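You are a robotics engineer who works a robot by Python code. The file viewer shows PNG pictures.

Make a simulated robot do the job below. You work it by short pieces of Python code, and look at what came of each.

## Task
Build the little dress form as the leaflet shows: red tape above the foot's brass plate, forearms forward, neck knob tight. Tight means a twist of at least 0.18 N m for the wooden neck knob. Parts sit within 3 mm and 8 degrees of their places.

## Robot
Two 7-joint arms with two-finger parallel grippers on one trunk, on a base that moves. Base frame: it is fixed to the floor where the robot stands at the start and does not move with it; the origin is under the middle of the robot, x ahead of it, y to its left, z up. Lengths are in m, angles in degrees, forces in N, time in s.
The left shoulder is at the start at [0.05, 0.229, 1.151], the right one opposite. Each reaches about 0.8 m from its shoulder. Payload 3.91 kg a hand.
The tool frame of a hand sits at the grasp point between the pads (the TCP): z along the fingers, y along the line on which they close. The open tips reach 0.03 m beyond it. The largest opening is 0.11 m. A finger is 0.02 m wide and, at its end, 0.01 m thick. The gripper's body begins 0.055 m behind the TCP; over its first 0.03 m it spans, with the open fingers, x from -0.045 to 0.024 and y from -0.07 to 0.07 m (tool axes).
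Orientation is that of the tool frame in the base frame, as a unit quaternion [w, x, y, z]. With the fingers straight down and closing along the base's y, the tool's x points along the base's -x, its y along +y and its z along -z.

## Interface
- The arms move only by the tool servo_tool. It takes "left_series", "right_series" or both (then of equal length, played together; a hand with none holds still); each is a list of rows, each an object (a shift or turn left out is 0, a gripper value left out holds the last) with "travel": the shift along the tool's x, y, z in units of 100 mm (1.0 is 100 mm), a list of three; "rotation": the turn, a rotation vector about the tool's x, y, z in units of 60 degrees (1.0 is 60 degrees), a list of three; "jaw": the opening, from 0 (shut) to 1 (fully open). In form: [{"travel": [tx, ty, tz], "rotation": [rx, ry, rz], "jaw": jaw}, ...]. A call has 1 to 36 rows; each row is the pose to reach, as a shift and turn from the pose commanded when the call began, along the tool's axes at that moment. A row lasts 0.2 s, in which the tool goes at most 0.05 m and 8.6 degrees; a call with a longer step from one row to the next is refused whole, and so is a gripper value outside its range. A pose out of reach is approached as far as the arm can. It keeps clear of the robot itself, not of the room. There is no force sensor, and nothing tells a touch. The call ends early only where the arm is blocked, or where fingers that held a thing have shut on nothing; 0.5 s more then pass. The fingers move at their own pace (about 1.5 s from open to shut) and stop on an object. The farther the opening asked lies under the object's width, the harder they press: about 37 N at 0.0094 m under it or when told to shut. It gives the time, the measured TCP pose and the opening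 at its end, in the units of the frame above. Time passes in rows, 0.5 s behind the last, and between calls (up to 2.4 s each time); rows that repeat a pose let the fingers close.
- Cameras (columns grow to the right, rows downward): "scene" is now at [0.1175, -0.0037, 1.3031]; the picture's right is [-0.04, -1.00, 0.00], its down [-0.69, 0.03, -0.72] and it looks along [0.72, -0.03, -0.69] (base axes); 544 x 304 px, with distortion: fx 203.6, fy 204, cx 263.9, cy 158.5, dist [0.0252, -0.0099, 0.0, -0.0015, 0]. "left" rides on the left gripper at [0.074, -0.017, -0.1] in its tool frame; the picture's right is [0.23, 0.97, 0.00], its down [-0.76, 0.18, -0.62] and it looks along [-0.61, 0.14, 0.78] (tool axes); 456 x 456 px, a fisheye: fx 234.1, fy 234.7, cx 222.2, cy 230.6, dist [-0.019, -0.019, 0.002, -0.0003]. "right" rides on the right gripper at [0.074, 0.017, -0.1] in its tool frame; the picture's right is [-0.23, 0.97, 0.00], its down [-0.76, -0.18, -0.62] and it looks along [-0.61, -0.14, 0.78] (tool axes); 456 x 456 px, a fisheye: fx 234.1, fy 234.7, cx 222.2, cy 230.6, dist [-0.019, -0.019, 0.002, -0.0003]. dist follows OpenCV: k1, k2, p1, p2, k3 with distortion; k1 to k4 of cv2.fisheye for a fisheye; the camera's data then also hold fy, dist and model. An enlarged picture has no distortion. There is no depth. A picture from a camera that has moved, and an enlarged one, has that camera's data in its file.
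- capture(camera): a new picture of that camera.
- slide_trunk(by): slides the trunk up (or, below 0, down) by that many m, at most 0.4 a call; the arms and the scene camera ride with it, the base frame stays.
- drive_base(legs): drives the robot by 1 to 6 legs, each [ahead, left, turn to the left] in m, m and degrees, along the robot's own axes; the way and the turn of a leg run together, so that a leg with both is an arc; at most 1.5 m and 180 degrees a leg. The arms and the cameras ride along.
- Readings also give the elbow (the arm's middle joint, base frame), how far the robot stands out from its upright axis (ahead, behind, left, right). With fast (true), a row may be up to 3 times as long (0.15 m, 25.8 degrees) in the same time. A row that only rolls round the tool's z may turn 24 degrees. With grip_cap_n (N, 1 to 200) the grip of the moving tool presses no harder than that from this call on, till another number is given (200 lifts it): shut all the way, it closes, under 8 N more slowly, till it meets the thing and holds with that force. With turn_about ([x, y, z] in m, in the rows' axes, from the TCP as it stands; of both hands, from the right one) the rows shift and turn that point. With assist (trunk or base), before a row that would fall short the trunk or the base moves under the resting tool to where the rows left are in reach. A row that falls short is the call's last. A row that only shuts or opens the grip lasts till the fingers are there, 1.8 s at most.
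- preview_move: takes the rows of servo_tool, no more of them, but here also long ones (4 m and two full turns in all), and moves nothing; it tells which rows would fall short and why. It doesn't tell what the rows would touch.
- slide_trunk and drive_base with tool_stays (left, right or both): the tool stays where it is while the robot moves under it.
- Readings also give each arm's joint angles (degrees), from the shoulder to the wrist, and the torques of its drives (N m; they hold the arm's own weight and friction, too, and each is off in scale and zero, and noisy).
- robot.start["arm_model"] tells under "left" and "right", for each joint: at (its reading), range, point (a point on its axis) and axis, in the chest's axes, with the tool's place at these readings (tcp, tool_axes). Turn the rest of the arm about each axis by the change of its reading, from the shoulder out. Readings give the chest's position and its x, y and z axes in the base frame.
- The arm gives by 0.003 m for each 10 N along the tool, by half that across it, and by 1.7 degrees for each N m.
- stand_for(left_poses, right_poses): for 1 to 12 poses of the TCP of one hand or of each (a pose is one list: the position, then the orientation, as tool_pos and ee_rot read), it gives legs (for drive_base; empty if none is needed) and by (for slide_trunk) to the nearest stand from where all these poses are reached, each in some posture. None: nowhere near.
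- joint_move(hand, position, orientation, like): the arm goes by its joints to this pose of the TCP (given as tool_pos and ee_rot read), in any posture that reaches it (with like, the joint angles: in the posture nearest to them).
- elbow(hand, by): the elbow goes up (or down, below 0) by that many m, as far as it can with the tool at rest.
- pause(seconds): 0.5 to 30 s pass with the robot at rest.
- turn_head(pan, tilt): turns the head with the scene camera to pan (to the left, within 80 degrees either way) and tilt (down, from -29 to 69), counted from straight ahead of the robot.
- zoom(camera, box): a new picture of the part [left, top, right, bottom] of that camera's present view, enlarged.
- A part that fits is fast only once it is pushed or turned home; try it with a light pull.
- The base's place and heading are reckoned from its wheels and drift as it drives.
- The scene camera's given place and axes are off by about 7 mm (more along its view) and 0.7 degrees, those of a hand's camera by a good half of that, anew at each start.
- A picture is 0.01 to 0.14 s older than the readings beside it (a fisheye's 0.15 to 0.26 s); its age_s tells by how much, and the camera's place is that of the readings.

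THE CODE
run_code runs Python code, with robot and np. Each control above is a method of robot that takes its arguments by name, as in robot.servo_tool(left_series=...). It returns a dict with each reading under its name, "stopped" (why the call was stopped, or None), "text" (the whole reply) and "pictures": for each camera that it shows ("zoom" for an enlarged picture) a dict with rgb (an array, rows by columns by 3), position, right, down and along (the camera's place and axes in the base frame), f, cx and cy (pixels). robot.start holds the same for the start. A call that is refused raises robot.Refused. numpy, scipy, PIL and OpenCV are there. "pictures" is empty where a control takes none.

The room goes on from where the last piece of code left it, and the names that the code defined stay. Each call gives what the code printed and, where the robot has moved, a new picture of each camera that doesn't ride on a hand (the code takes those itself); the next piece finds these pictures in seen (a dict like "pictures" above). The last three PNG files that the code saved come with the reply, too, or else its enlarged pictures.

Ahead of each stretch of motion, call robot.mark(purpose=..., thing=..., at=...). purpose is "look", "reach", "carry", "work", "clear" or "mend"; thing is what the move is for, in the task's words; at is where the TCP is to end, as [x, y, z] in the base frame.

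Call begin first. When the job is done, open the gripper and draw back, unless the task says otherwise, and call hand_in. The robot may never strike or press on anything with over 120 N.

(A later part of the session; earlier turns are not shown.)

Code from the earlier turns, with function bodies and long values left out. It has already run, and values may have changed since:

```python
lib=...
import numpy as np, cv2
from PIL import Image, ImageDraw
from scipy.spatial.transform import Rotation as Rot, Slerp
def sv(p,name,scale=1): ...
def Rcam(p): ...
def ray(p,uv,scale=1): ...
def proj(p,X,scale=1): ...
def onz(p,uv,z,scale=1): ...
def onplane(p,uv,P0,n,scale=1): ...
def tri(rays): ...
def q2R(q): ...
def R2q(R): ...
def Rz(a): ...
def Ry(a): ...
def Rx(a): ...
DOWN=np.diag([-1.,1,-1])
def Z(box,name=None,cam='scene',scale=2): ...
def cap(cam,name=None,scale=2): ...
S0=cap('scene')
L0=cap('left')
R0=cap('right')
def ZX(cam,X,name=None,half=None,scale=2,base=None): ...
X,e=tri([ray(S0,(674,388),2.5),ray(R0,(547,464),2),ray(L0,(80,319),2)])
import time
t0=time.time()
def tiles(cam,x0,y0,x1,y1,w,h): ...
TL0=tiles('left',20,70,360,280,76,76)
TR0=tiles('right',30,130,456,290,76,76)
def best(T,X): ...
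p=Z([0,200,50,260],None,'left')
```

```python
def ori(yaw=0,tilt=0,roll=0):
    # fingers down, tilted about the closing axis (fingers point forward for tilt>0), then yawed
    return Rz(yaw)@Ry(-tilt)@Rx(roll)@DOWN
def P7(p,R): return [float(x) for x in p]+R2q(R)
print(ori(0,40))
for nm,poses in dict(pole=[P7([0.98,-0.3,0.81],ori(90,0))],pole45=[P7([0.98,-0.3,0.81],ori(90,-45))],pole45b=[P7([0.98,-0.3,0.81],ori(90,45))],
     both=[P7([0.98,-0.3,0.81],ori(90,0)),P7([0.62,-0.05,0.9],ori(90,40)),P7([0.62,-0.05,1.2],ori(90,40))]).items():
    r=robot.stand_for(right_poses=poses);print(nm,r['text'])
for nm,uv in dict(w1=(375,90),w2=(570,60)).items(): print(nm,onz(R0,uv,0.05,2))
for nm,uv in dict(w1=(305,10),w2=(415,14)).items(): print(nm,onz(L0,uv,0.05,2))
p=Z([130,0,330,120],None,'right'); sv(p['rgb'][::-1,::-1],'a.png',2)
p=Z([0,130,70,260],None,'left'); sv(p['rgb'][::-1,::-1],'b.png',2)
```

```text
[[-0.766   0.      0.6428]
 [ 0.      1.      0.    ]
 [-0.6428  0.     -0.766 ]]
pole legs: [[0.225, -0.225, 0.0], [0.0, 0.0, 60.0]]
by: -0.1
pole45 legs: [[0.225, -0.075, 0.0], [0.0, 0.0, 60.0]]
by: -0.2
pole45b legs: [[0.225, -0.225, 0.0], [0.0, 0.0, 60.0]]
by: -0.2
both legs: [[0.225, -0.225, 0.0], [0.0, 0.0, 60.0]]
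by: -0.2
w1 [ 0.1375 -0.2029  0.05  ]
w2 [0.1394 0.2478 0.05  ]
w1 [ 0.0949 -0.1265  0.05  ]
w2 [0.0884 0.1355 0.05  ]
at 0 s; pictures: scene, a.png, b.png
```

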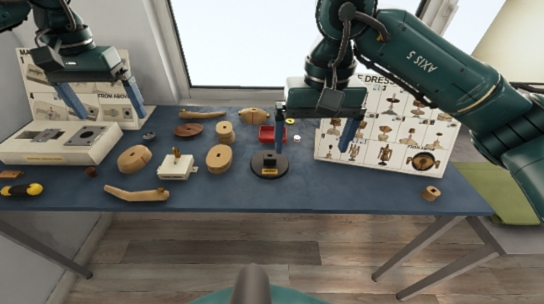

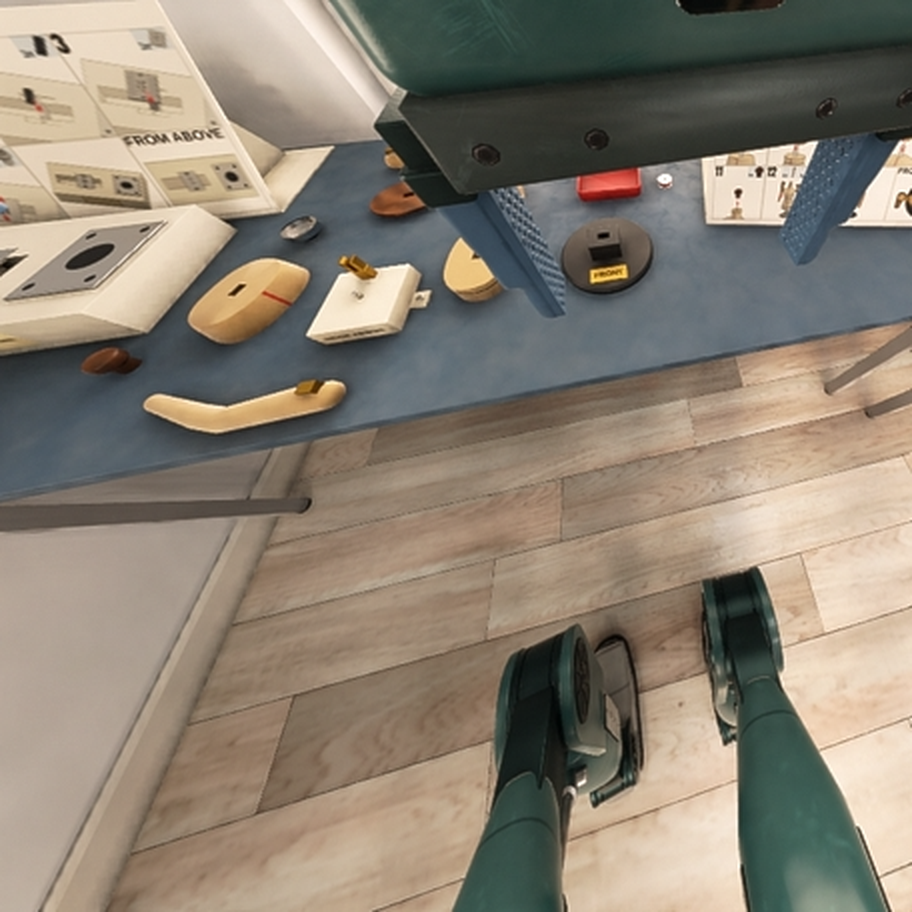

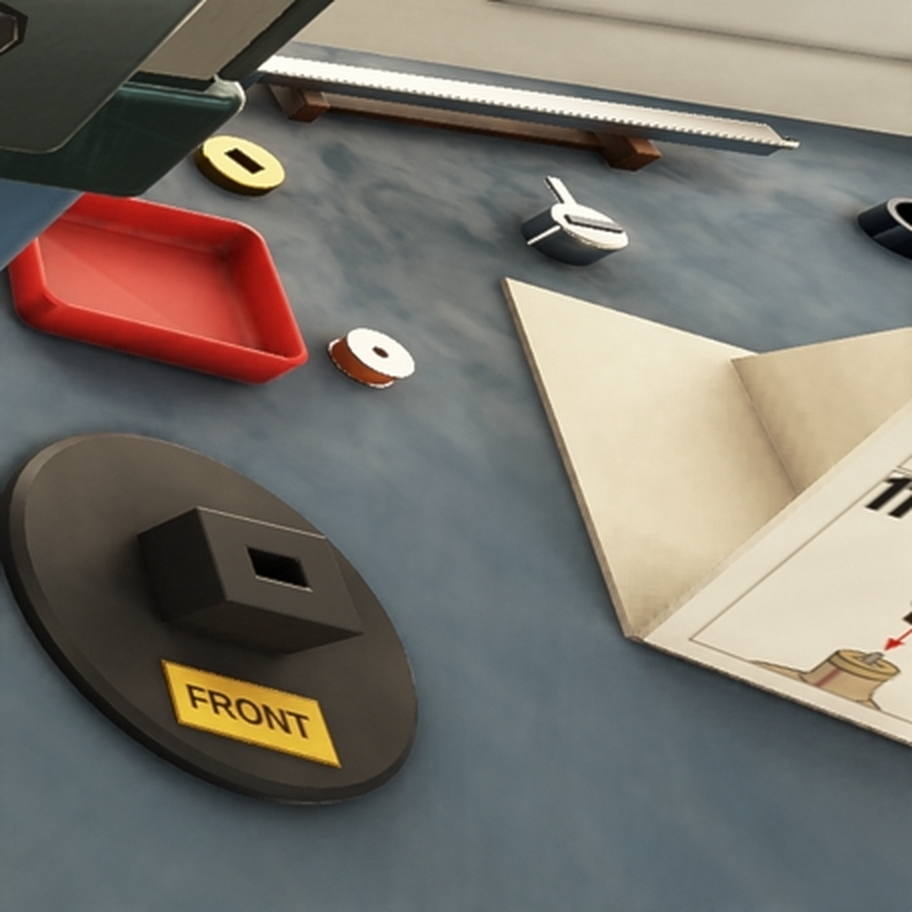

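```python
AM=robot.start['arm_model']
lib2=r'''
from scipy.optimize import least_squares
def rotax(a,t):
    K=np.array([[0,-a[2],a[1]],[a[2],0,-a[0]],[-a[1],a[0],0]]); return np.eye(3)+np.sin(t)*K+(1-np.cos(t))*K@K
_M={h:dict(at=np.array(AM[h]['at']),rng=np.array(AM[h]['range']),pt=np.array(AM[h]['point']),ax=np.array([np.array(a)/np.linalg.norm(a) for a in AM[h]['axis']]),tcp=np.array(AM[h]['tcp']),R=np.array(AM[h]['tool_axes']).T) for h in ('left','right')}
def fk(h,q,full=False):
    m=_M[h];R=np.eye(3);t=np.zeros(3);pts=[];axs=[]
    for i in range(7):
        p=m['pt'][i];a=m['ax'][i]
        pts.append(R@p+t);axs.append(R@a)
        Ri=rotax(a,np.radians(q[i]-m['at'][i]));ti=p-Ri@p
        t=R@ti+t;R=R@Ri
    if full: return R@m['tcp']+t,R@m['R'],np.array(pts),np.array(axs)
    return R@m['tcp']+t,R@m['R']
def ik(h,p,R,q0,it=60,center=0.0):
    m=_M[h];q=np.array(q0,float);lo,hi=m['rng'][:,0]+2,m['rng'][:,1]-2;mid=(lo+hi)/2;hr=(hi-lo)/2
    for k in range(it):
        pp,RR,pts,axs=fk(h,q,True)
        e=np.r_[p-pp,0.2*Rot.from_matrix(R@RR.T).as_rotvec()]
        if np.linalg.norm(e)<1e-4 and (center==0 or k>it-15): break
        J=np.vstack([np.cross(axs,pp-pts).T,0.2*axs.T])
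        n=np.linalg.norm(e)
        if n>0.08: e=e*0.08/n
        free=np.ones(7,bool)
        for _ in range(3):
            Jf=J*free
            Ji=Jf.T@np.linalg.inv(Jf@Jf.T+1e-4*np.eye(6))
            dq=Ji@e
            if center and k<it-15:
                u=(q-mid)/hr; dq=dq+((np.eye(7)-Ji@Jf)@(-center*u**5))*free
            qn=q+np.degrees(dq); bad=((qn<lo)&(q<=lo+1e-6))|((qn>hi)&(q>=hi-1e-6))
            if not (bad&free).any(): break
            free&=~bad
        q=np.clip(qn,lo,hi)
    pp,RR=fk(h,q)
    return q,np.linalg.norm(p-pp),np.degrees(np.linalg.norm(Rot.from_matrix(R@RR.T).as_rotvec()))
def margin(h,q):
    m=_M[h]['rng']; return float(np.min(np.minimum(q-m[:,0],m[:,1]-q)))
def tochest(st,p,R):
    # st = x,y,heading,chest z
    C=Rz(st[2]); return C.T@(np.array(p)-np.array([st[0],st[1],st[3]])),C.T@R
def ikall(h,st,p,R,n=6,seed=0,q0=None):
    pc,Rc=tochest(st,p,R);rs=np.random.RandomState(seed);m=_M[h];out=[]
    for i in range(n):
        qq=(m['at'] if q0 is None else np.array(q0)) if i==0 else np.r_[m['at'][:4]+rs.randn(4)*25,rs.uniform(m['rng'][4:,0],m['rng'][4:,1])*0.8]
        q,e,a=ik(h,pc,Rc,np.clip(qq,m['rng'][:,0]+2,m['rng'][:,1]-2),center=0.3)
        if e<1e-3 and a<0.5:
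            el=Rz(st[2])@fk(h,q,True)[2][3]+np.array([st[0],st[1],st[3]])
            out.append((margin(h,q),q.round(0),el.round(2)))
    return out
'''
open('lib2.py','w').write(lib2); exec(lib2)
p=Z([20,270,100,350],None,'right')
X,e=tri([ray(p,(911-330,911-665),2),ray(S0,(1098,335),2.5)]);print('washer pic',X,e)
A=np.array([0.651,-0.2122,0.785]);B=np.array([0.5475,-0.6162,0.785]);n=np.cross(B-A,X-A);n/=np.linalg.norm(n);print(n)
print('top right',onplane(p,(911-587,911-252),A,n,2))
p=Z([0,130,70,260],None,'left')
for z in (0.795,0.805):
  for uv in [(797,144),(770,128),(270,62)]: print(onz(p,(911-uv[0],911-uv[1]),z,2))
print(onz(p,(911-240,911-160),0.793,2),onz(S0,(725,302),0.793,2.5),tri([ray(p,(911-240,911-160),2),ray(S0,(725,302),2.5)]))
```

```text
washer pic [ 0.6235 -0.583   0.9109] [0.002680678223041756, 0.0026806782230416474]
[-0.8598  0.2203  0.4607]
top right [ 0.6832 -0.6401  1.0496]
[ 0.9618 -0.4655  0.795 ]
[ 0.9729 -0.4598  0.795 ]
[ 0.9687 -0.2036  0.795 ]
[ 0.9484 -0.4464  0.805 ]
[ 0.9593 -0.4408  0.805 ]
[ 0.9551 -0.1912  0.805 ]
[ 0.8794 -0.1569  0.793 ] [ 0.8954 -0.1525  0.793 ] (array([ 0.8706, -0.1472,  0.8053]), [0.00344297345848236, 0.0034429734584821947])
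at 0 s; pictures: 083_zoom.png, 084_zoom.png
```

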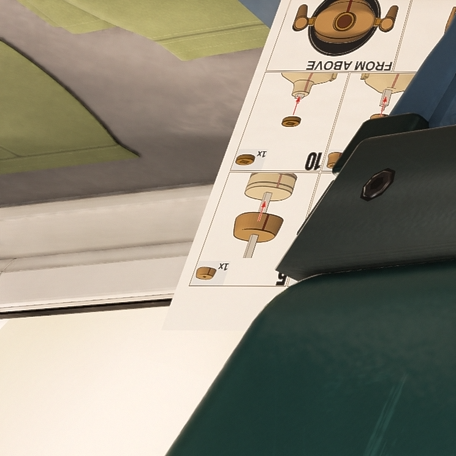

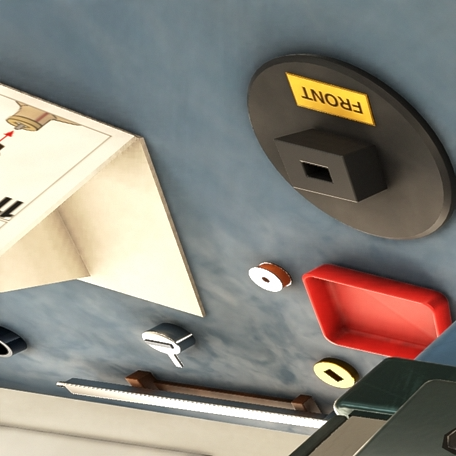

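```python
lib3=r'''
ST={'r':robot.start}
CMD={}
def meas(h,r=None):
    r=r or ST['r']; return np.array(r[h+'_tool_pos'],float),q2R(r[h+'_ee_rot'])
def sync(h=None):
    for k in ([h] if h else ['left','right']): CMD[k]=meas(k)
def ang(Ra,Rb): return float(np.degrees(np.linalg.norm(Rot.from_matrix(Ra.T@Rb).as_rotvec())))
def lerp(a,b,t):
    return a[0]+(b[0]-a[0])*t, a[1]@Rot.from_rotvec(Rot.from_matrix(a[1].T@b[1]).as_rotvec()*t).as_matrix()
def dense(start,wps):
    # wps: dicts p,R,(v: m per row),(w: deg per row),(r: corner radius),(jaw in m, reached along this leg)
    P=[start]+[(np.array(w['p'],float),w['R']) for w in wps];out=[]
    n=len(wps);fr=[]
    for i in range(n):
        L=max(np.linalg.norm(P[i+1][0]-P[i][0]),1e-9)
        a=0 if i==0 else min(wps[i-1].get('r',0.04)/L,0.5); b=0 if i==n-1 else min(wps[i].get('r',0.04)/L,0.5)
        fr.append((a,b))
    for i in range(n):
        a,b=fr[i]
        for t in np.linspace(a,1-b,40): out.append((*lerp(P[i],P[i+1],t),i,t))
        if i<n-1 and b>0:
            A=lerp(P[i],P[i+1],1-b);B=P[i+1];C=lerp(P[i+1],P[i+2],fr[i+1][0])
            for t in np.linspace(0,1,24)[1:-1]:
                out.append((*lerp(lerp(A,B,t),lerp(B,C,t),t),)+((i,1-b+2*t*b) if t<0.5 else (i+1,(2*t-1)*fr[i+1][0])))
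    return out
def plan(h,wps,start=None,n=None):
    start=start or CMD[h];D=dense(start,wps);c=[0.]
    for a,b in zip(D[:-1],D[1:]):
        w=wps[b[2]]
        c.append(c[-1]+max(np.linalg.norm(b[0]-a[0])/w.get('v',0.042),ang(a[1],b[1])/w.get('w',7.8),1e-9))
    c=np.array(c);T=c[-1]
    N=1
    def prof(N): return np.minimum(1,np.minimum(np.arange(1,N+1),np.arange(N,0,-1))*0.42)
    while prof(N).sum()<T: N+=1
    N=max(N,n or 0);s=np.cumsum(prof(N));s*=T/s[-1];poses=[]
    for x in s:
        k=min(max(np.searchsorted(c,x-1e-12),1),len(c)-1);t=(x-c[k-1])/(c[k]-c[k-1])
        p,R=lerp(D[k-1][:2],D[k][:2],min(t,1));poses.append((p,R,wps[D[k][2]].get('jaw')))
    return poses
def rows(h,poses):
    p0,R0=CMD[h];out=[]
    for p,R,j in poses:
        d={'travel':[float(x) for x in R0.T@(p-p0)*10],'rotation':[float(x) for x in np.degrees(Rot.from_matrix(R0.T@R).as_rotvec())/60]}
        if j is not None: d['jaw']=float(np.clip(j/0.11,0,1))
        out.append(d)
    return out
def report(h):
    r=ST['r'];p,R=meas(h)
    print(f"t={r['t']:.1f} {h} p={p} err_mm={((p-CMD[h][0])*1e3).round(1)} err_deg={np.degrees(Rot.from_matrix(R@CMD[h][1].T).as_rotvec()).round(2)} grip={r[h+'_grip_width']} stopped={r['stopped']}")
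    print('   q',r[h+'_joint angles'],'tau',r[h+'_joint torques'],'elbow',r[h+'_elbow'],'chest',r['chest position'])
def prev(**hp):
    r=robot.preview_move(**{h+'_series':rows(h,ps if len(ps)<=36 else [ps[int(round(i))] for i in np.linspace(0,len(ps)-1,36)]) for h,ps in hp.items()});print({h:len(p) for h,p in hp.items()},r['text']);return r
def run(left=None,right=None,**kw):
    hp={h:list(p) for h,p in (('left',left),('right',right)) if p}
    N=max(len(p) for p in hp.values())
    for h in hp: hp[h]+= [hp[h][-1]]*(N-len(hp[h]))
    for i in range(0,N,36):
        r=robot.servo_tool(**{h+'_series':rows(h,p[i:i+36]) for h,p in hp.items()},**kw);ST['r']=r
        for h,p in hp.items(): CMD[h]=p[i:i+36][-1][:2]
        if r['stopped']: print('STOPPED',r['text']);break
    for h in hp: report(h)
    return r
def W(p,R,**k): return dict(p=np.array(p,float),R=R,**k)
def chestT(r=None):
    r=r or ST['r'];R=np.array(r['chest axes'],float).T;u,s,vt=np.linalg.svd(R);return np.array(r['chest position'],float),u@vt
def mark(purpose,thing,at): robot.mark(purpose=purpose,thing=thing,at=[float(x) for x in at])
'''
open('lib3.py','w').write(lib3); exec(lib3); sync()
for tp,Rr in [([0.47,-0.40,1.28],ori(0,30)),([0.45,-0.42,1.25],ori(0,30)),([0.45,-0.42,1.28],ori(0,10))]:
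    print(ikall('right',(0,0,0,1.152),tp,Rr,n=1))
    ps=plan('right',[W(tp,Rr)]); r=prev(right=ps)
print(r.keys())
```

```text
[(13.431363305675006, array([ 131.,   64.,  -88.,   87.,  -86.,  102., -156.]), array([ 0.17, -0.5 ,  1.25]))]
{'right': 11} every row is in reach
[(13.643611807869092, array([ 126.,   71.,  -84.,   94.,  -87.,  101., -157.]), array([ 0.14, -0.52,  1.22]))]
{'right': 11} every row is in reach
[(2.0, array([ 142.,   55., -109.,   71.,  -73.,  113., -165.]), array([ 0.17, -0.47,  1.3 ]))]
{'right': 11} every row is in reach
dict_keys(['stopped', 'text', 'every row is in reach', 'pictures'])
at 0 s; pictures: scene
```

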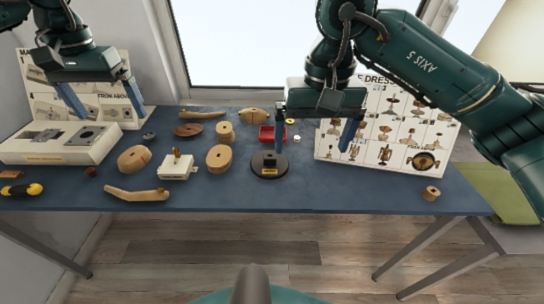

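```python
CAL=[]
for h in ('left','right'):
    p,R=meas(h)
    for s in (1,-1): CAL.append((h,s,p,R,0.11,ZX('scene',p+R@np.array([0,s*0.055,0.01]),base=S0)))
tp=[0.47,-0.42,1.26]
mark('look','leaflet',tp)
r=run(right=plan('right',[W(tp,ori(0,30))]))
S1=cap('scene','a.png',2.5)
Z([280,70,380,126],'b.png');Z([360,65,460,121],'c.png')
```

```text
t=2.8 right p=[ 0.4707 -0.4211  1.2614] err_mm=[ 0.7 -1.1  1.4] err_deg=[ 0.14 -0.02 -0.08] grip=0.1101 stopped=None
   q [116.0, 66.6, -71.1, 88.1, -92.0, 105.3, -158.9] tau [10.88, -5.45, 2.29, -0.99, -0.46, -0.74, 0.1] elbow [0.1764, -0.5058, 1.2217] chest [-0.0003, 0.0001, 1.1523]
at 3 s; pictures: scene, a.png, b.png, c.png
```

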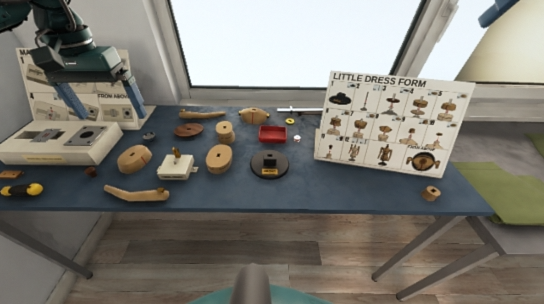

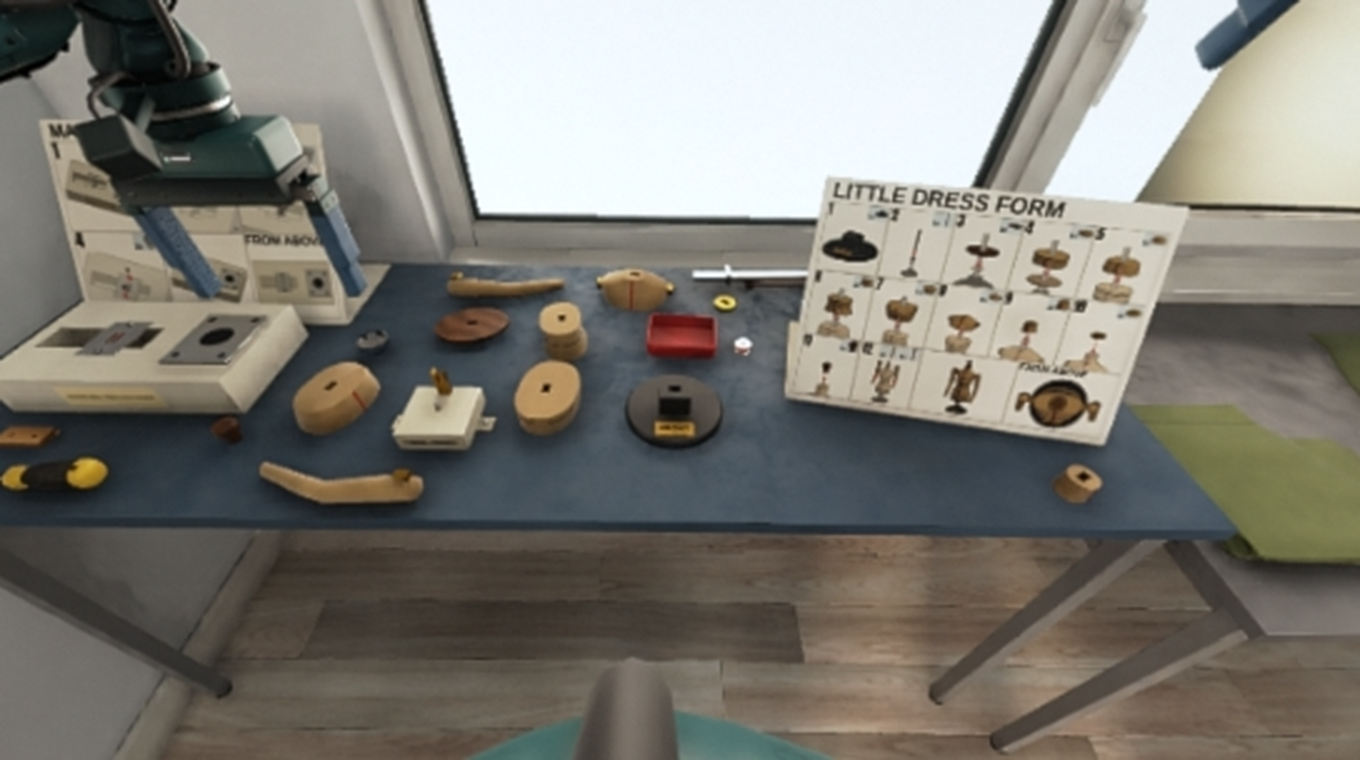

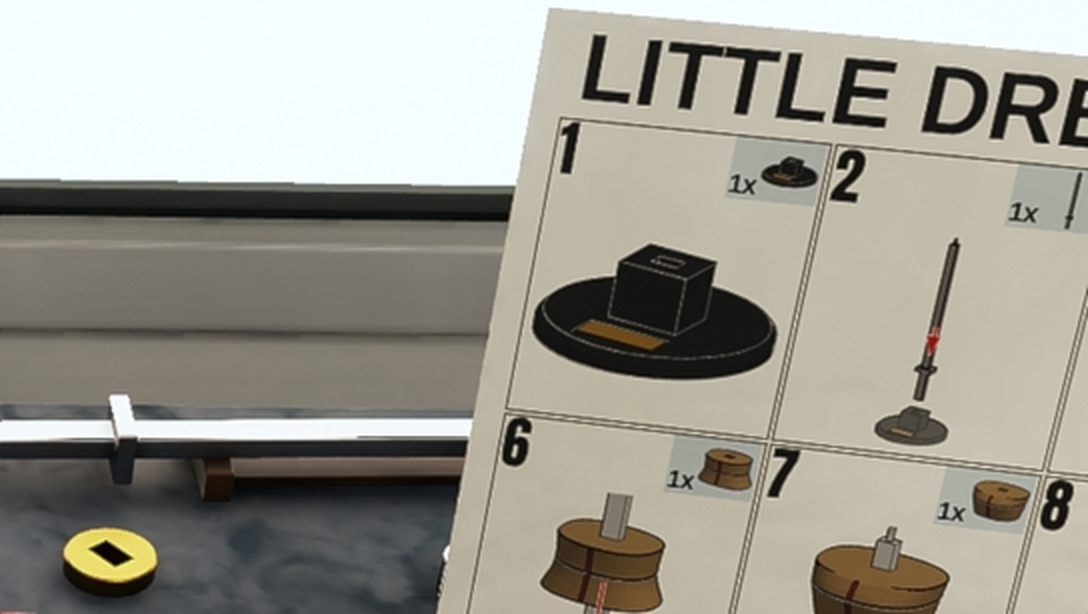

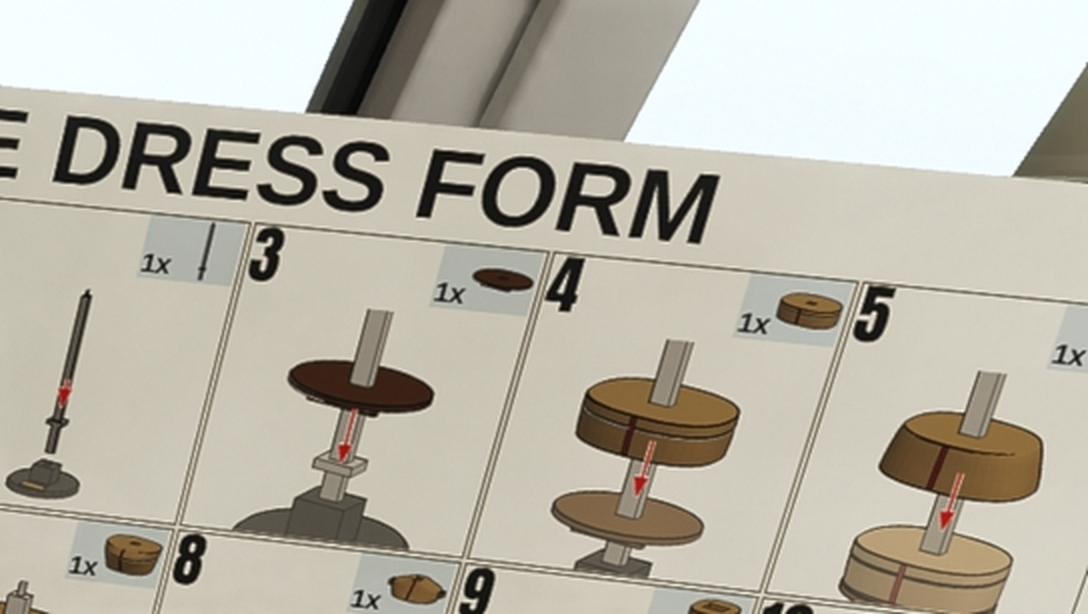

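```python
R1=cap('right'); sv(R1['rgb'][::-1,::-1],'a.png',2)
Z([315,100,405,151],'b.png');Z([260,85,350,136],'c.png')
```

```text
at 3 s; pictures: a.png, b.png, c.png
```

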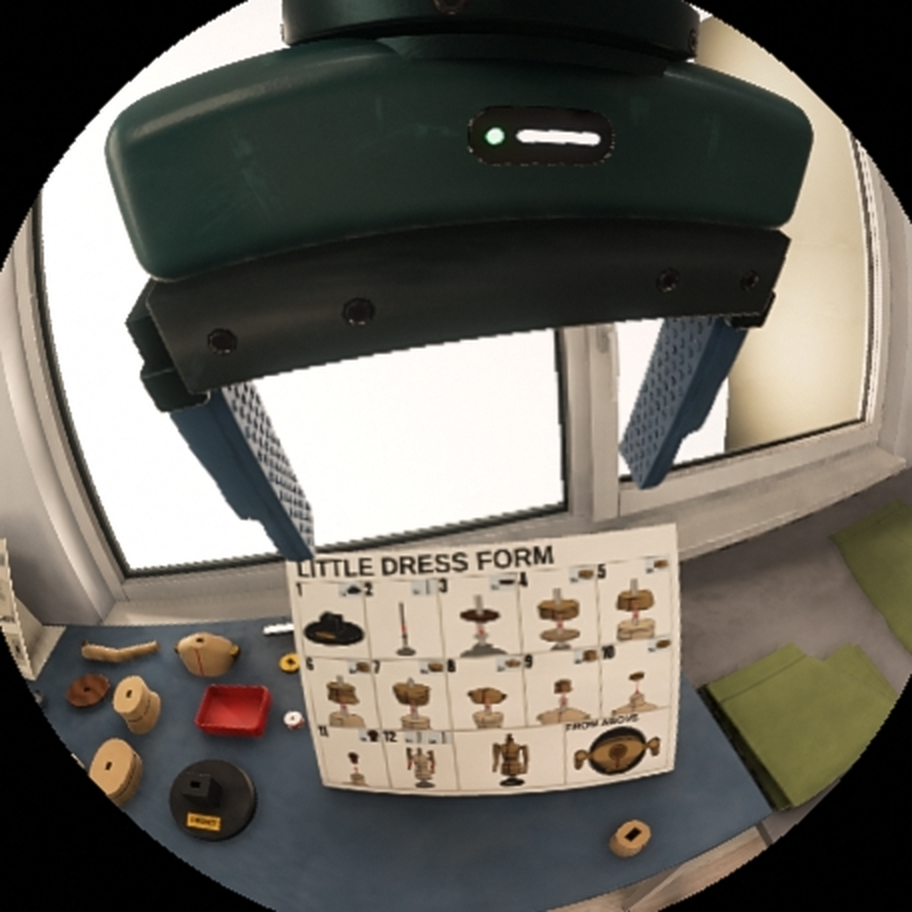

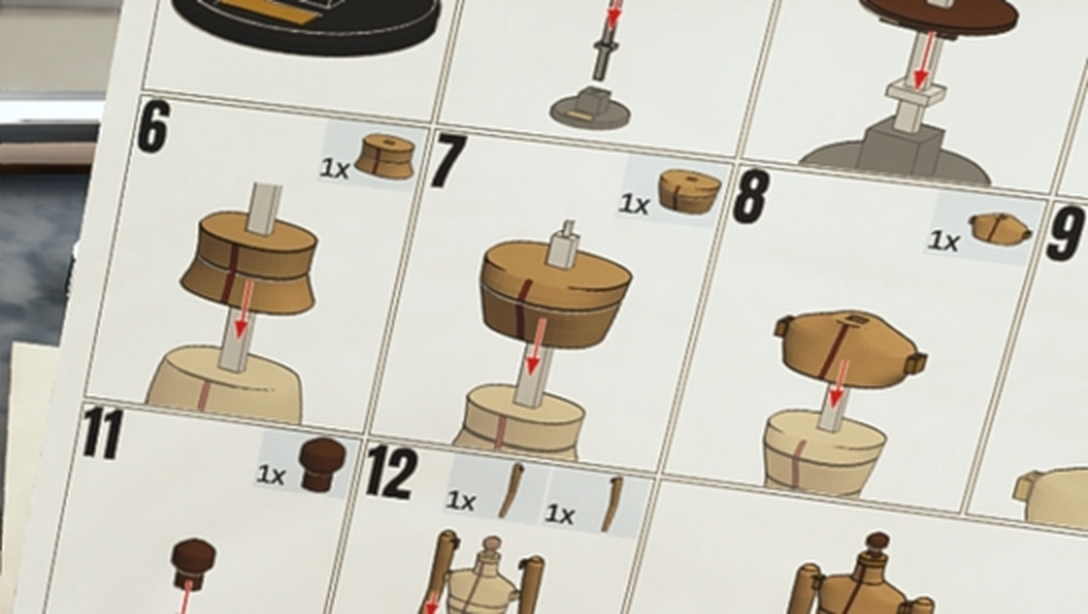

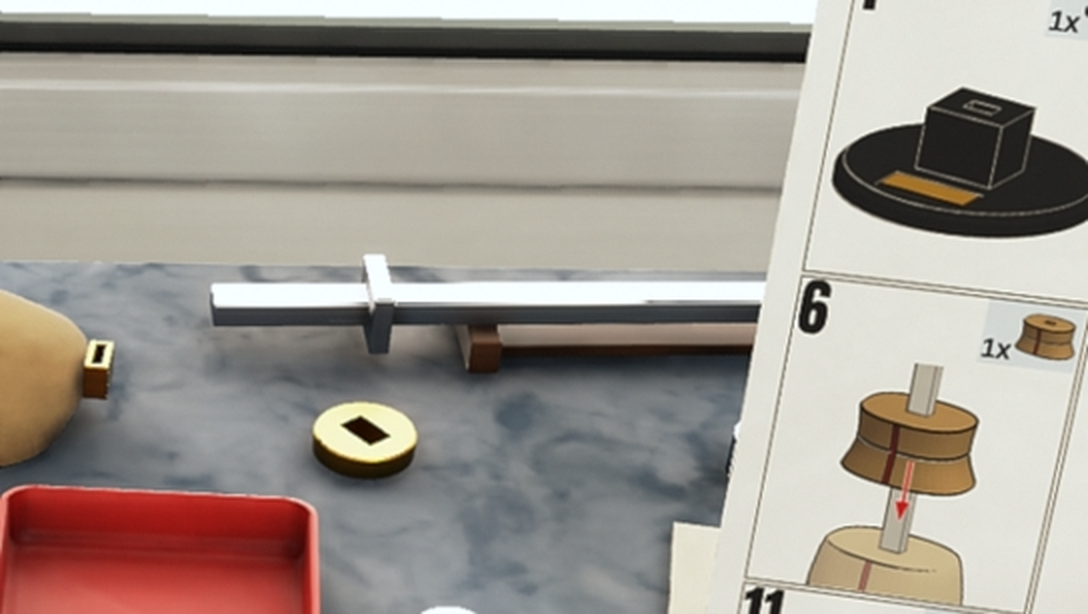

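```python
OBJ=dict(foot=onz(S1,(674,388),0.834,2.5),B=onz(S1,(546,388),0.825,2.5),A=onz(S1,(331,386),0.825,2.5),waist=onz(S1,(561,317),0.835,2.5),plate=onz(S1,(472,323),0.8,2.5),
 sh=onz(S1,(635,274),0.84,2.5),washer=onz(S1,(725,302),0.793,2.5),neck=onz(S1,(1083,476),0.81,2.5),knob=onz(S1,(225,427),0.815,2.5),bobbin=onz(S1,(743,343),0.797,2.5),
 collar=onz(S1,(728,270),0.815,2.5),armF=onz(S1,(345,487),0.8,2.5),armB=onz(S1,(505,287),0.8,2.5),arbor=onz(S1,(440,405),0.82,2.5))
for k,v in OBJ.items(): print(k,v)
ZS1={k:ZX('scene',v,base=S1) for k,v in OBJ.items()}
ZR1={k:ZX('right',OBJ[k],base=R1,half=28) for k in ('foot','B','waist','plate','sh','washer','neck','bobbin','armB')}
lib4=r'''
def rect(p,C,half,res,U=(0,-1,0),V=(-1,0,0),halfv=None):
    U=np.array(U,float);V=np.array(V,float);halfv=halfv or half
    n=int(round(2*half/res));m=int(round(2*halfv/res));a=(np.arange(n)-n/2)*res;b=(np.arange(m)-m/2)*res
    X=np.array(C)[None,None]+a[None,:,None]*U+b[:,None,None]*V
    uv=proj(p,X.reshape(-1,3)).reshape(m,n,2).astype(np.float32)
    return cv2.remap(np.asarray(p['rgb']).astype(np.uint8),uv[...,0],uv[...,1],cv2.INTER_CUBIC)
def sheet(ims,cols,name,labels=None):
    h=max(i.shape[0] for i in ims);w=max(i.shape[1] for i in ims);rws=(len(ims)+cols-1)//cols
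    S=np.zeros((h*rws,w*cols,3),np.uint8)
    for k,i in enumerate(ims):
        y,x=k//cols*h,k%cols*w;S[y:y+i.shape[0],x:x+i.shape[1]]=i
        if labels: cv2.putText(S,labels[k],(x+3,y+14),0,0.5,(0,255,0),1)
    Image.fromarray(S).save(name);return S
'''
open('lib4.py','w').write(lib4); exec(lib4)
keys=['foot','B','A','waist','plate','sh','washer','neck','bobbin']
def views(k): return [('S',ZS1[k]),('L0',best(TL0,OBJ[k])),('R0',best(TR0,OBJ[k])),('R1',ZR1.get(k,R1))]
for nm,ks in (('a.png',keys[:3]),('b.png',keys[3:6]),('c.png',keys[6:])):
    sheet([rect(p,OBJ[k],0.0375,0.00025) for k in ks for n,p in views(k)],4,nm,[k+' '+n for k in ks for n,p in views(k)])
```

```text
foot [ 0.6268 -0.0431  0.834 ]
B [0.6438 0.1333 0.825 ]
A [0.6599 0.4282 0.825 ]
waist [0.7995 0.1267 0.835 ]
plate [0.8385 0.2836 0.8   ]
sh [0.9189 0.0081 0.84  ]
washer [ 0.8959 -0.1525  0.793 ]
neck [ 0.4772 -0.5258  0.81  ]
knob [0.597  0.5386 0.815 ]
bobbin [ 0.7697 -0.1646  0.797 ]
collar [ 0.9695 -0.166   0.815 ]
armF [0.5051 0.3586 0.8   ]
armB [0.9504 0.2485 0.8   ]
arbor [0.6212 0.2726 0.82  ]
at 3 s; pictures: a.png, b.png, c.png
```

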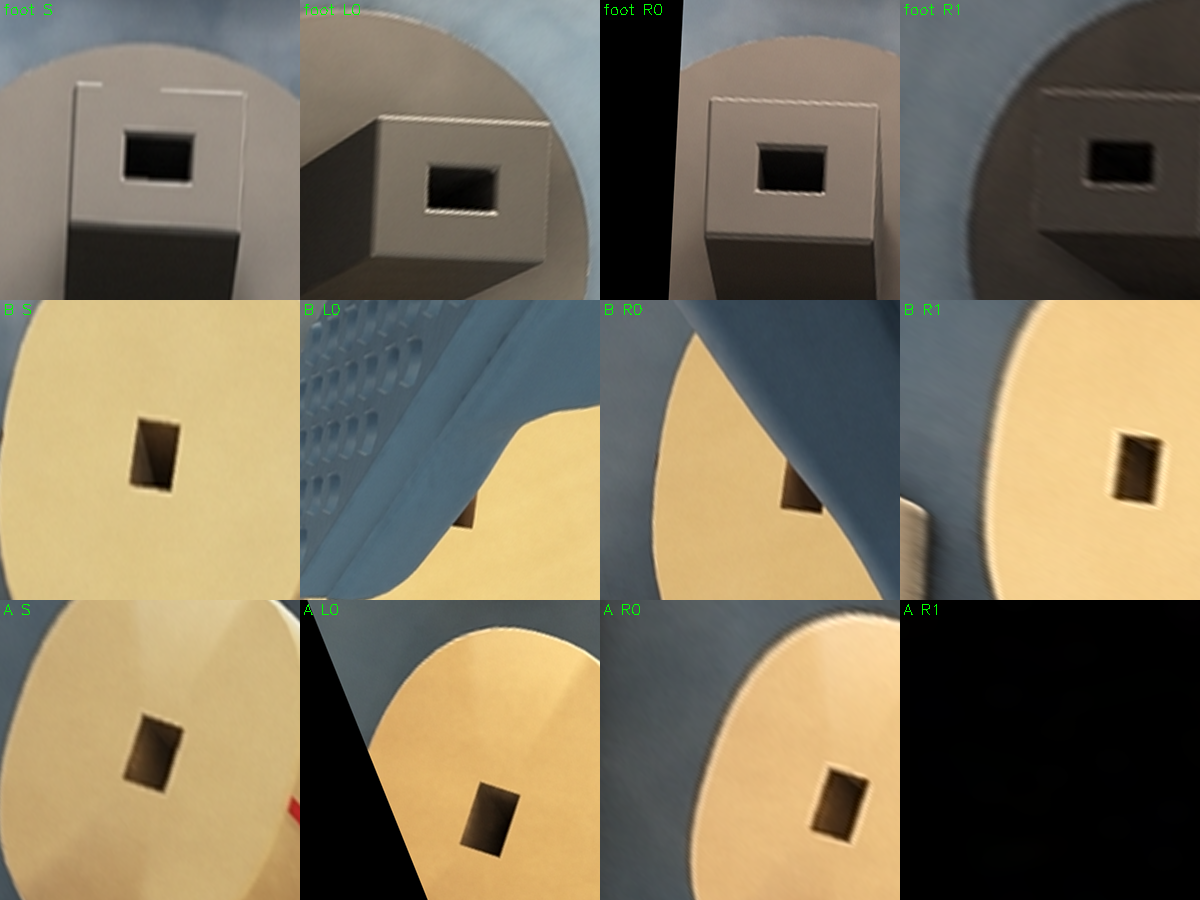

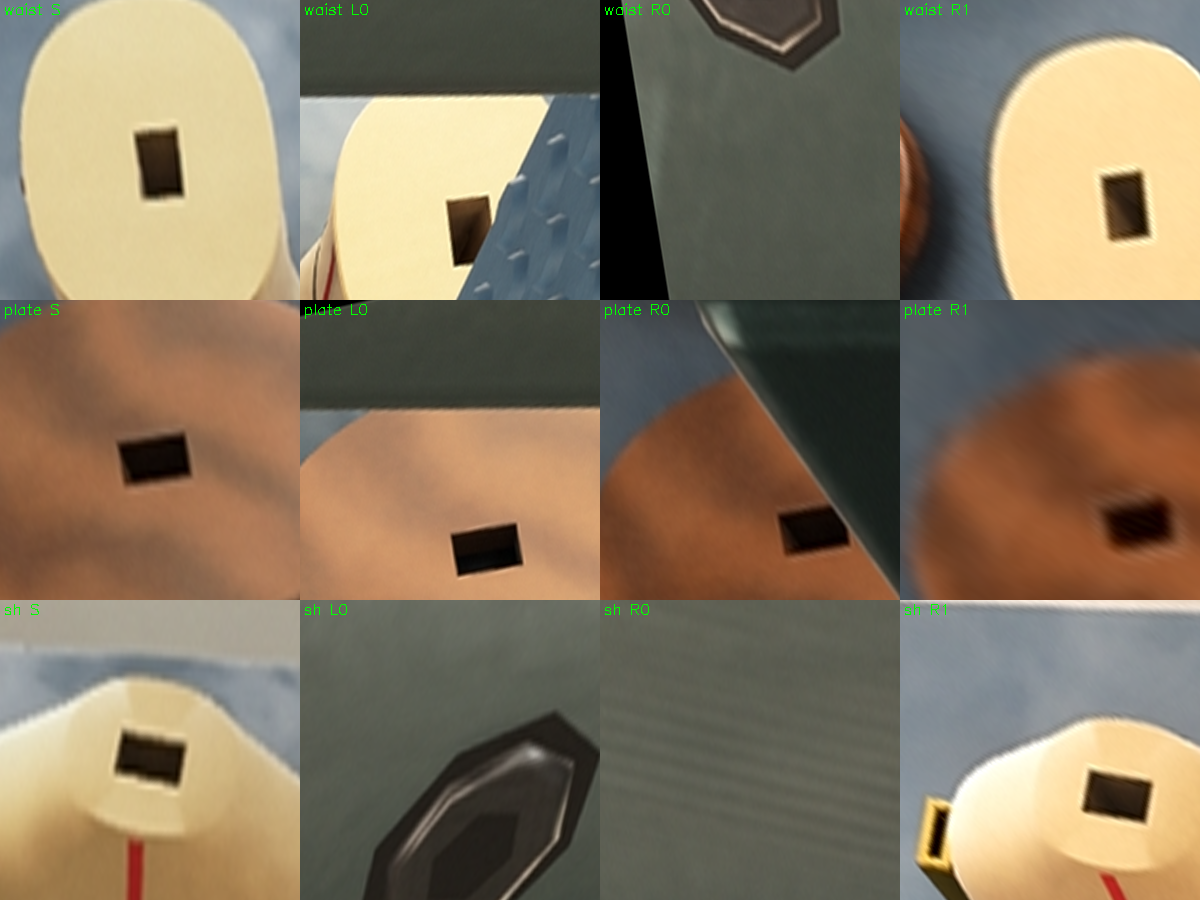

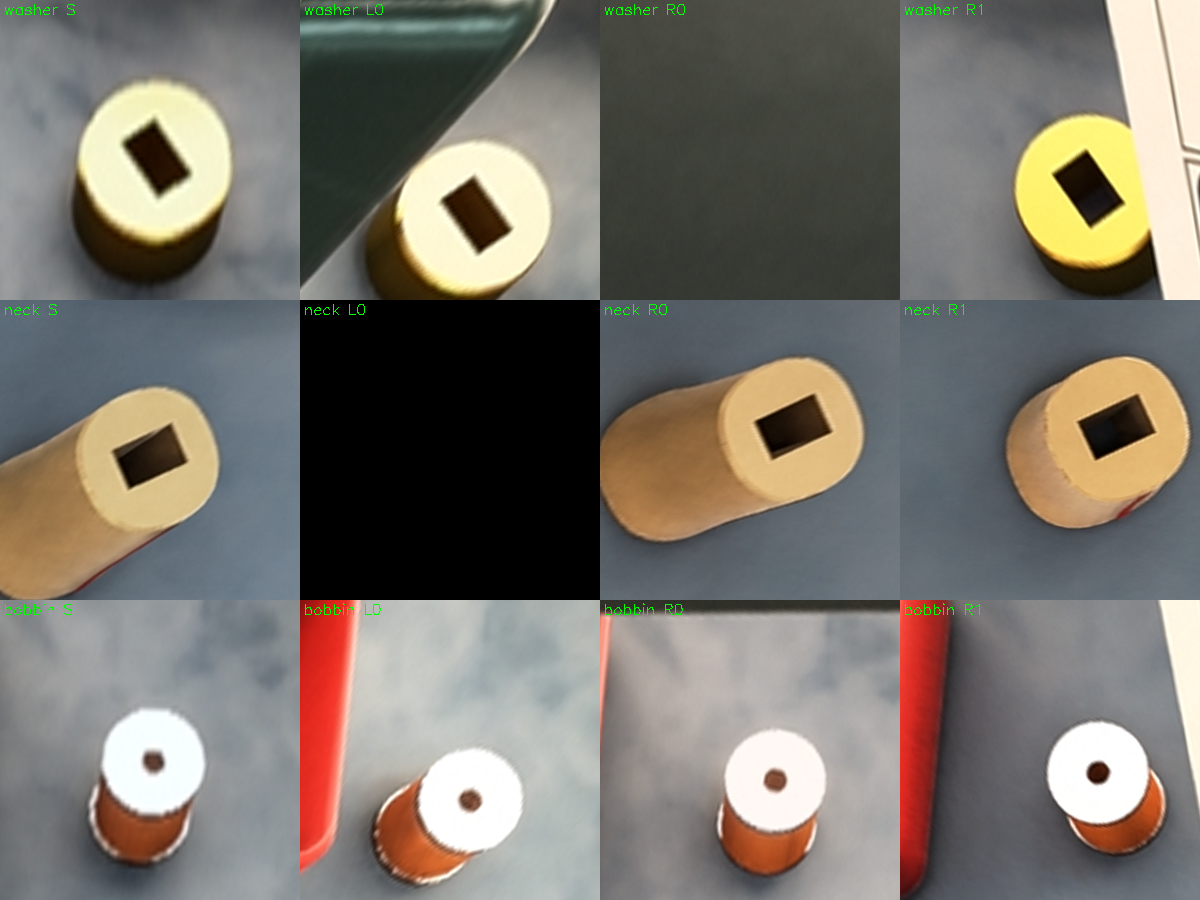

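```python
OBS=[]  # (name, view id, cam, stand, picture, ray in camera axes)
def addobs(name,vid,cam,stand,p,X=None,uv=None,scale=2):
    if X is not None: d=np.array(X)-p['position']
    else: d=ray(p,uv,scale)[1]
    d=Rcam(p).T@d;d/=np.linalg.norm(d)
    OBS[:]=[o for o in OBS if not(o[0]==name and o[1]==vid)]
    OBS.append((name,vid,cam,stand,dict(position=np.array(p['position']),R=Rcam(p)),d))
def unrect(C,px,half,res,U=(0,-1,0),V=(-1,0,0),halfv=None):
    n=int(round(2*half/res));m=int(round(2*(halfv or half)/res))
    return np.array(C)+(px[0]%n-n/2)*res*np.array(U)+(px[1]%m-m/2)*res*np.array(V)
picks={'foot':[(158,156),(462,189),(791,169),(1121,163)],'B':[(155,454.5),None,None,(1138,469)],'A':[(153,754),(490,819),(839,804),None],
'waist':[(159.5,163),(471.5,231),None,(1125,205.5)],'plate':[(154.5,459),(486.5,549),(814.5,529),(1137,522)],'sh':[(151,759),None,None,(1117,797)],
'washer':[(157,158),(476.5,214),None,(1088,189)],'neck':[(150.5,456),None,(793,426.5),(1117,427)],'bobbin':[(153.5,761.5),(470,799.5),(775,780),(1098,772)]}
camof=dict(S='scene',L0='left',R0='right',R1='right')
for k,pk in picks.items():
    for (n,p),px in zip(views(k),pk):
        if px: addobs(k,n,camof[n],0,p,X=unrect(OBJ[k],px,0.0375,0.00025))
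sheet([np.asarray(c[5]['rgb']) for c in CAL],2,'a.png')
FZ={}
for h in ('left','right'):
    p,R=meas(h);b=cap(h)
    for s in (1,-1): FZ[h,s]=(p,R,ZX(h,p+R@np.array([0,s*0.055,0.02]),base=b))
def mk(p,pts,scale=1,col=(255,0,0),r=2):
    im=cv2.resize(np.asarray(p['rgb']).astype(np.uint8),None,fx=scale,fy=scale,interpolation=cv2.INTER_CUBIC)
    for u,v in proj(p,pts,scale): cv2.circle(im,(int(round(u)),int(round(v))),r,col,-1)
    return im
def tippts(p,R,s,w=0.11): return np.array([p+R@np.array([x,s*(w/2+y),0.03]) for x in (-.01,.01) for y in (0,.01)])
sheet([mk(FZ[h,s][2],tippts(*FZ[h,s][:2],s),1.25) for h in ('left','right') for s in (-1,1)],2,'b.png')
```

```text
at 3 s; pictures: a.png, b.png
```

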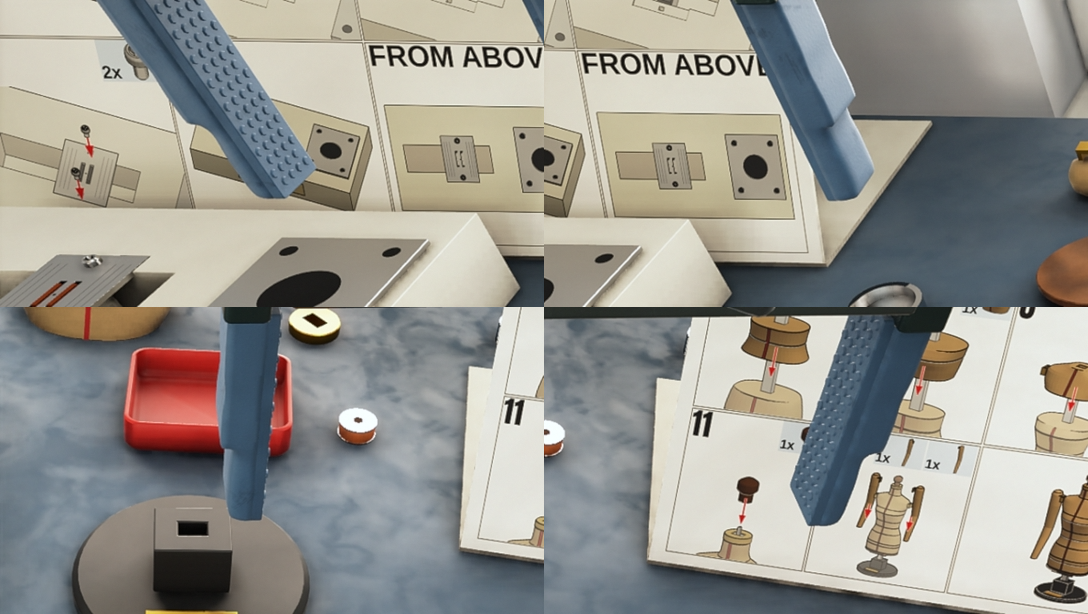

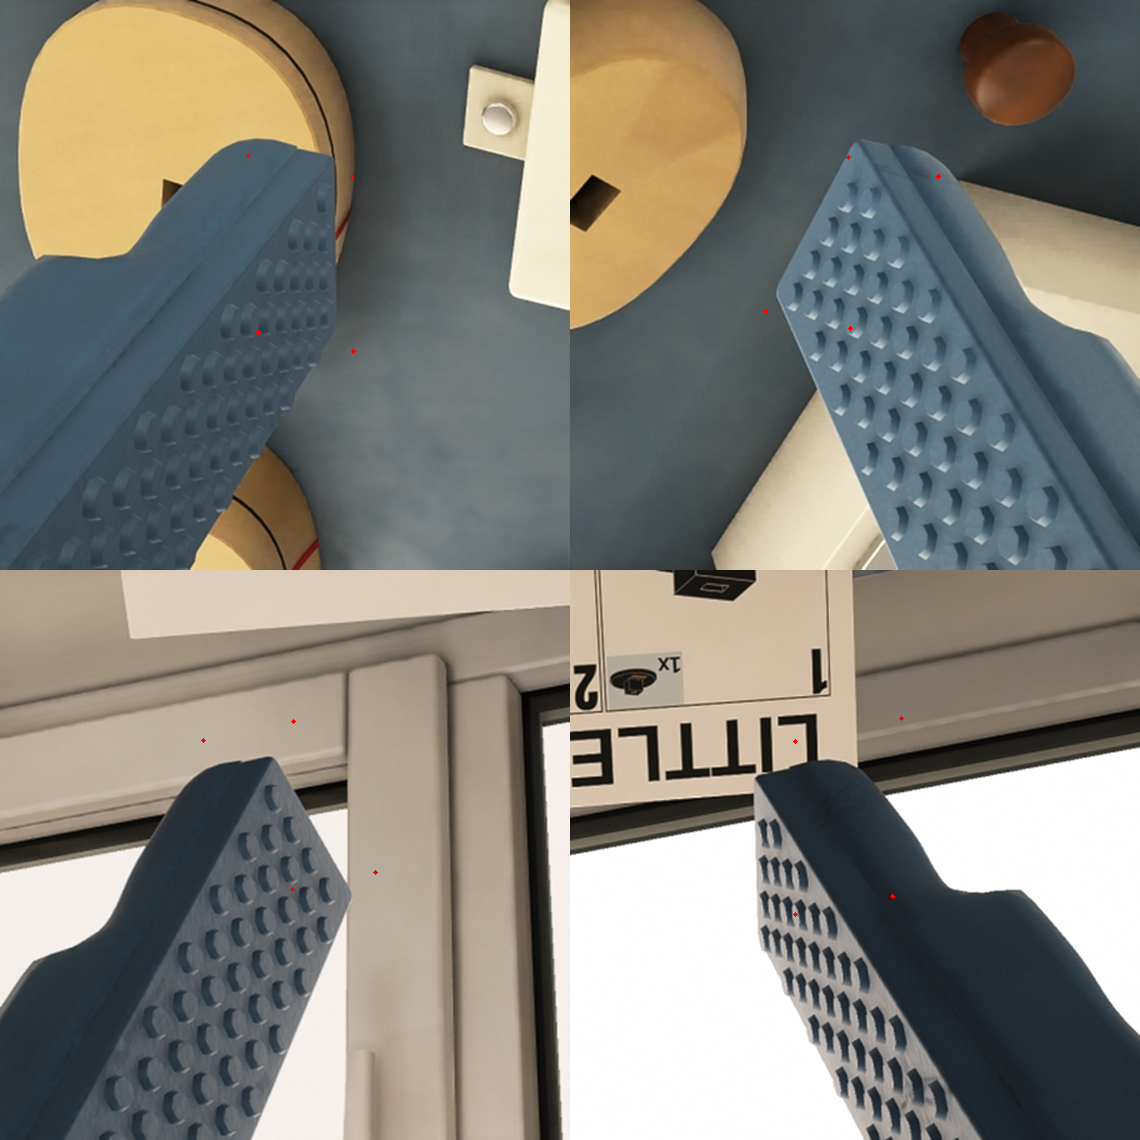

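```python
def intool(p,pose): return pose[1].T@(p['position']-pose[0]),np.degrees(Rot.from_matrix(pose[1].T@Rcam(p)).as_rotvec())
print(intool(R0,meas('right',robot.start)),intool(R1,meas('right')),intool(FZ['right',1][2],meas('right')),sep='\n')
print(intool(L0,meas('left',robot.start)),intool(FZ['left',1][2],meas('left')),sep='\n')
print(S0['position'],S1['position'],S0['along'],S1['along'])
r=robot.capture(camera='left');print(r.keys(),r['text'])
print(ST['r']['text'])
print(L0['position'],FZ['left',1][2]['position'])
```

```text
(array([ 0.0723,  0.0176, -0.1005]), array([-27.3485, -34.541 ,  98.7578]))
(array([ 0.0757,  0.0184, -0.0989]), array([-27.3121, -34.4723,  98.7953]))
(array([ 0.0757,  0.0184, -0.0989]), array([-27.3121, -34.4723,  98.7953]))
(array([ 0.0729, -0.0166, -0.1006]), array([-32.5093, -25.7655,  73.8534]))
(array([ 0.0729, -0.0166, -0.1006]), array([-32.5003, -25.7672,  73.8443]))
[ 0.1175 -0.0037  1.3031] [ 0.1176 -0.0036  1.3034] [ 0.7234 -0.03   -0.6898] [ 0.7233 -0.03   -0.6898]
dict_keys(['stopped', 'text', 'taken', 'pictures']) taken
t: 2.8
left_tool_pos: [0.5101, 0.3018, 1.0867]
left_ee_rot: [0.0, -0.001, 1.0, 0.0]
left_grip_width: 0.1099
left_joint angles: [104.9, 49.5, -89.7, 83.3, -81.6, 102.6, -145.2]
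left_joint torques: [14.24, -1.11, 5.45, -0.39, 0.22, 0.12, 0.06]
left_elbow: [0.2583, 0.4524, 1.2085]
right_tool_pos: [0.4707, -0.4211, 1.2614]
right_ee_rot: [0.259, 0.001, 0.966, 0.001]
right_grip_width: 0.1101
right_joint angles: [116.0, 66.6, -71.1, 88.1, -92.0, 105.3, -158.9]
right_joint torques: [10.88, -5.45, 2.29, -0.99, -0.46, -0.74, 0.1]
right_elbow: [0.1764, -0.5058, 1.2217]
right joints allow a turn about the tool's z of: [330.0, -10.0]
trunk travel left (down, up): [-0.371, 0.132]
robot x, y, heading: [-0.0017, 0.0014, -0.1]
stands out: [0.558, 0.295, 0.513, 0.568]
chest position: [-0.0003, 0.0001, 1.1523]
chest axes: [[1.0, 0.0, 0.0], [0.0, 1.0, -0.0001], [0.0, 0.0001, 1.0]]
head pan, tilt: [-2.4, 43.6]
[0.4372 0.285  1.1873] [0.4372 0.2851 1.1873]
at 3 s; pictures: none, as the robot has not moved
```

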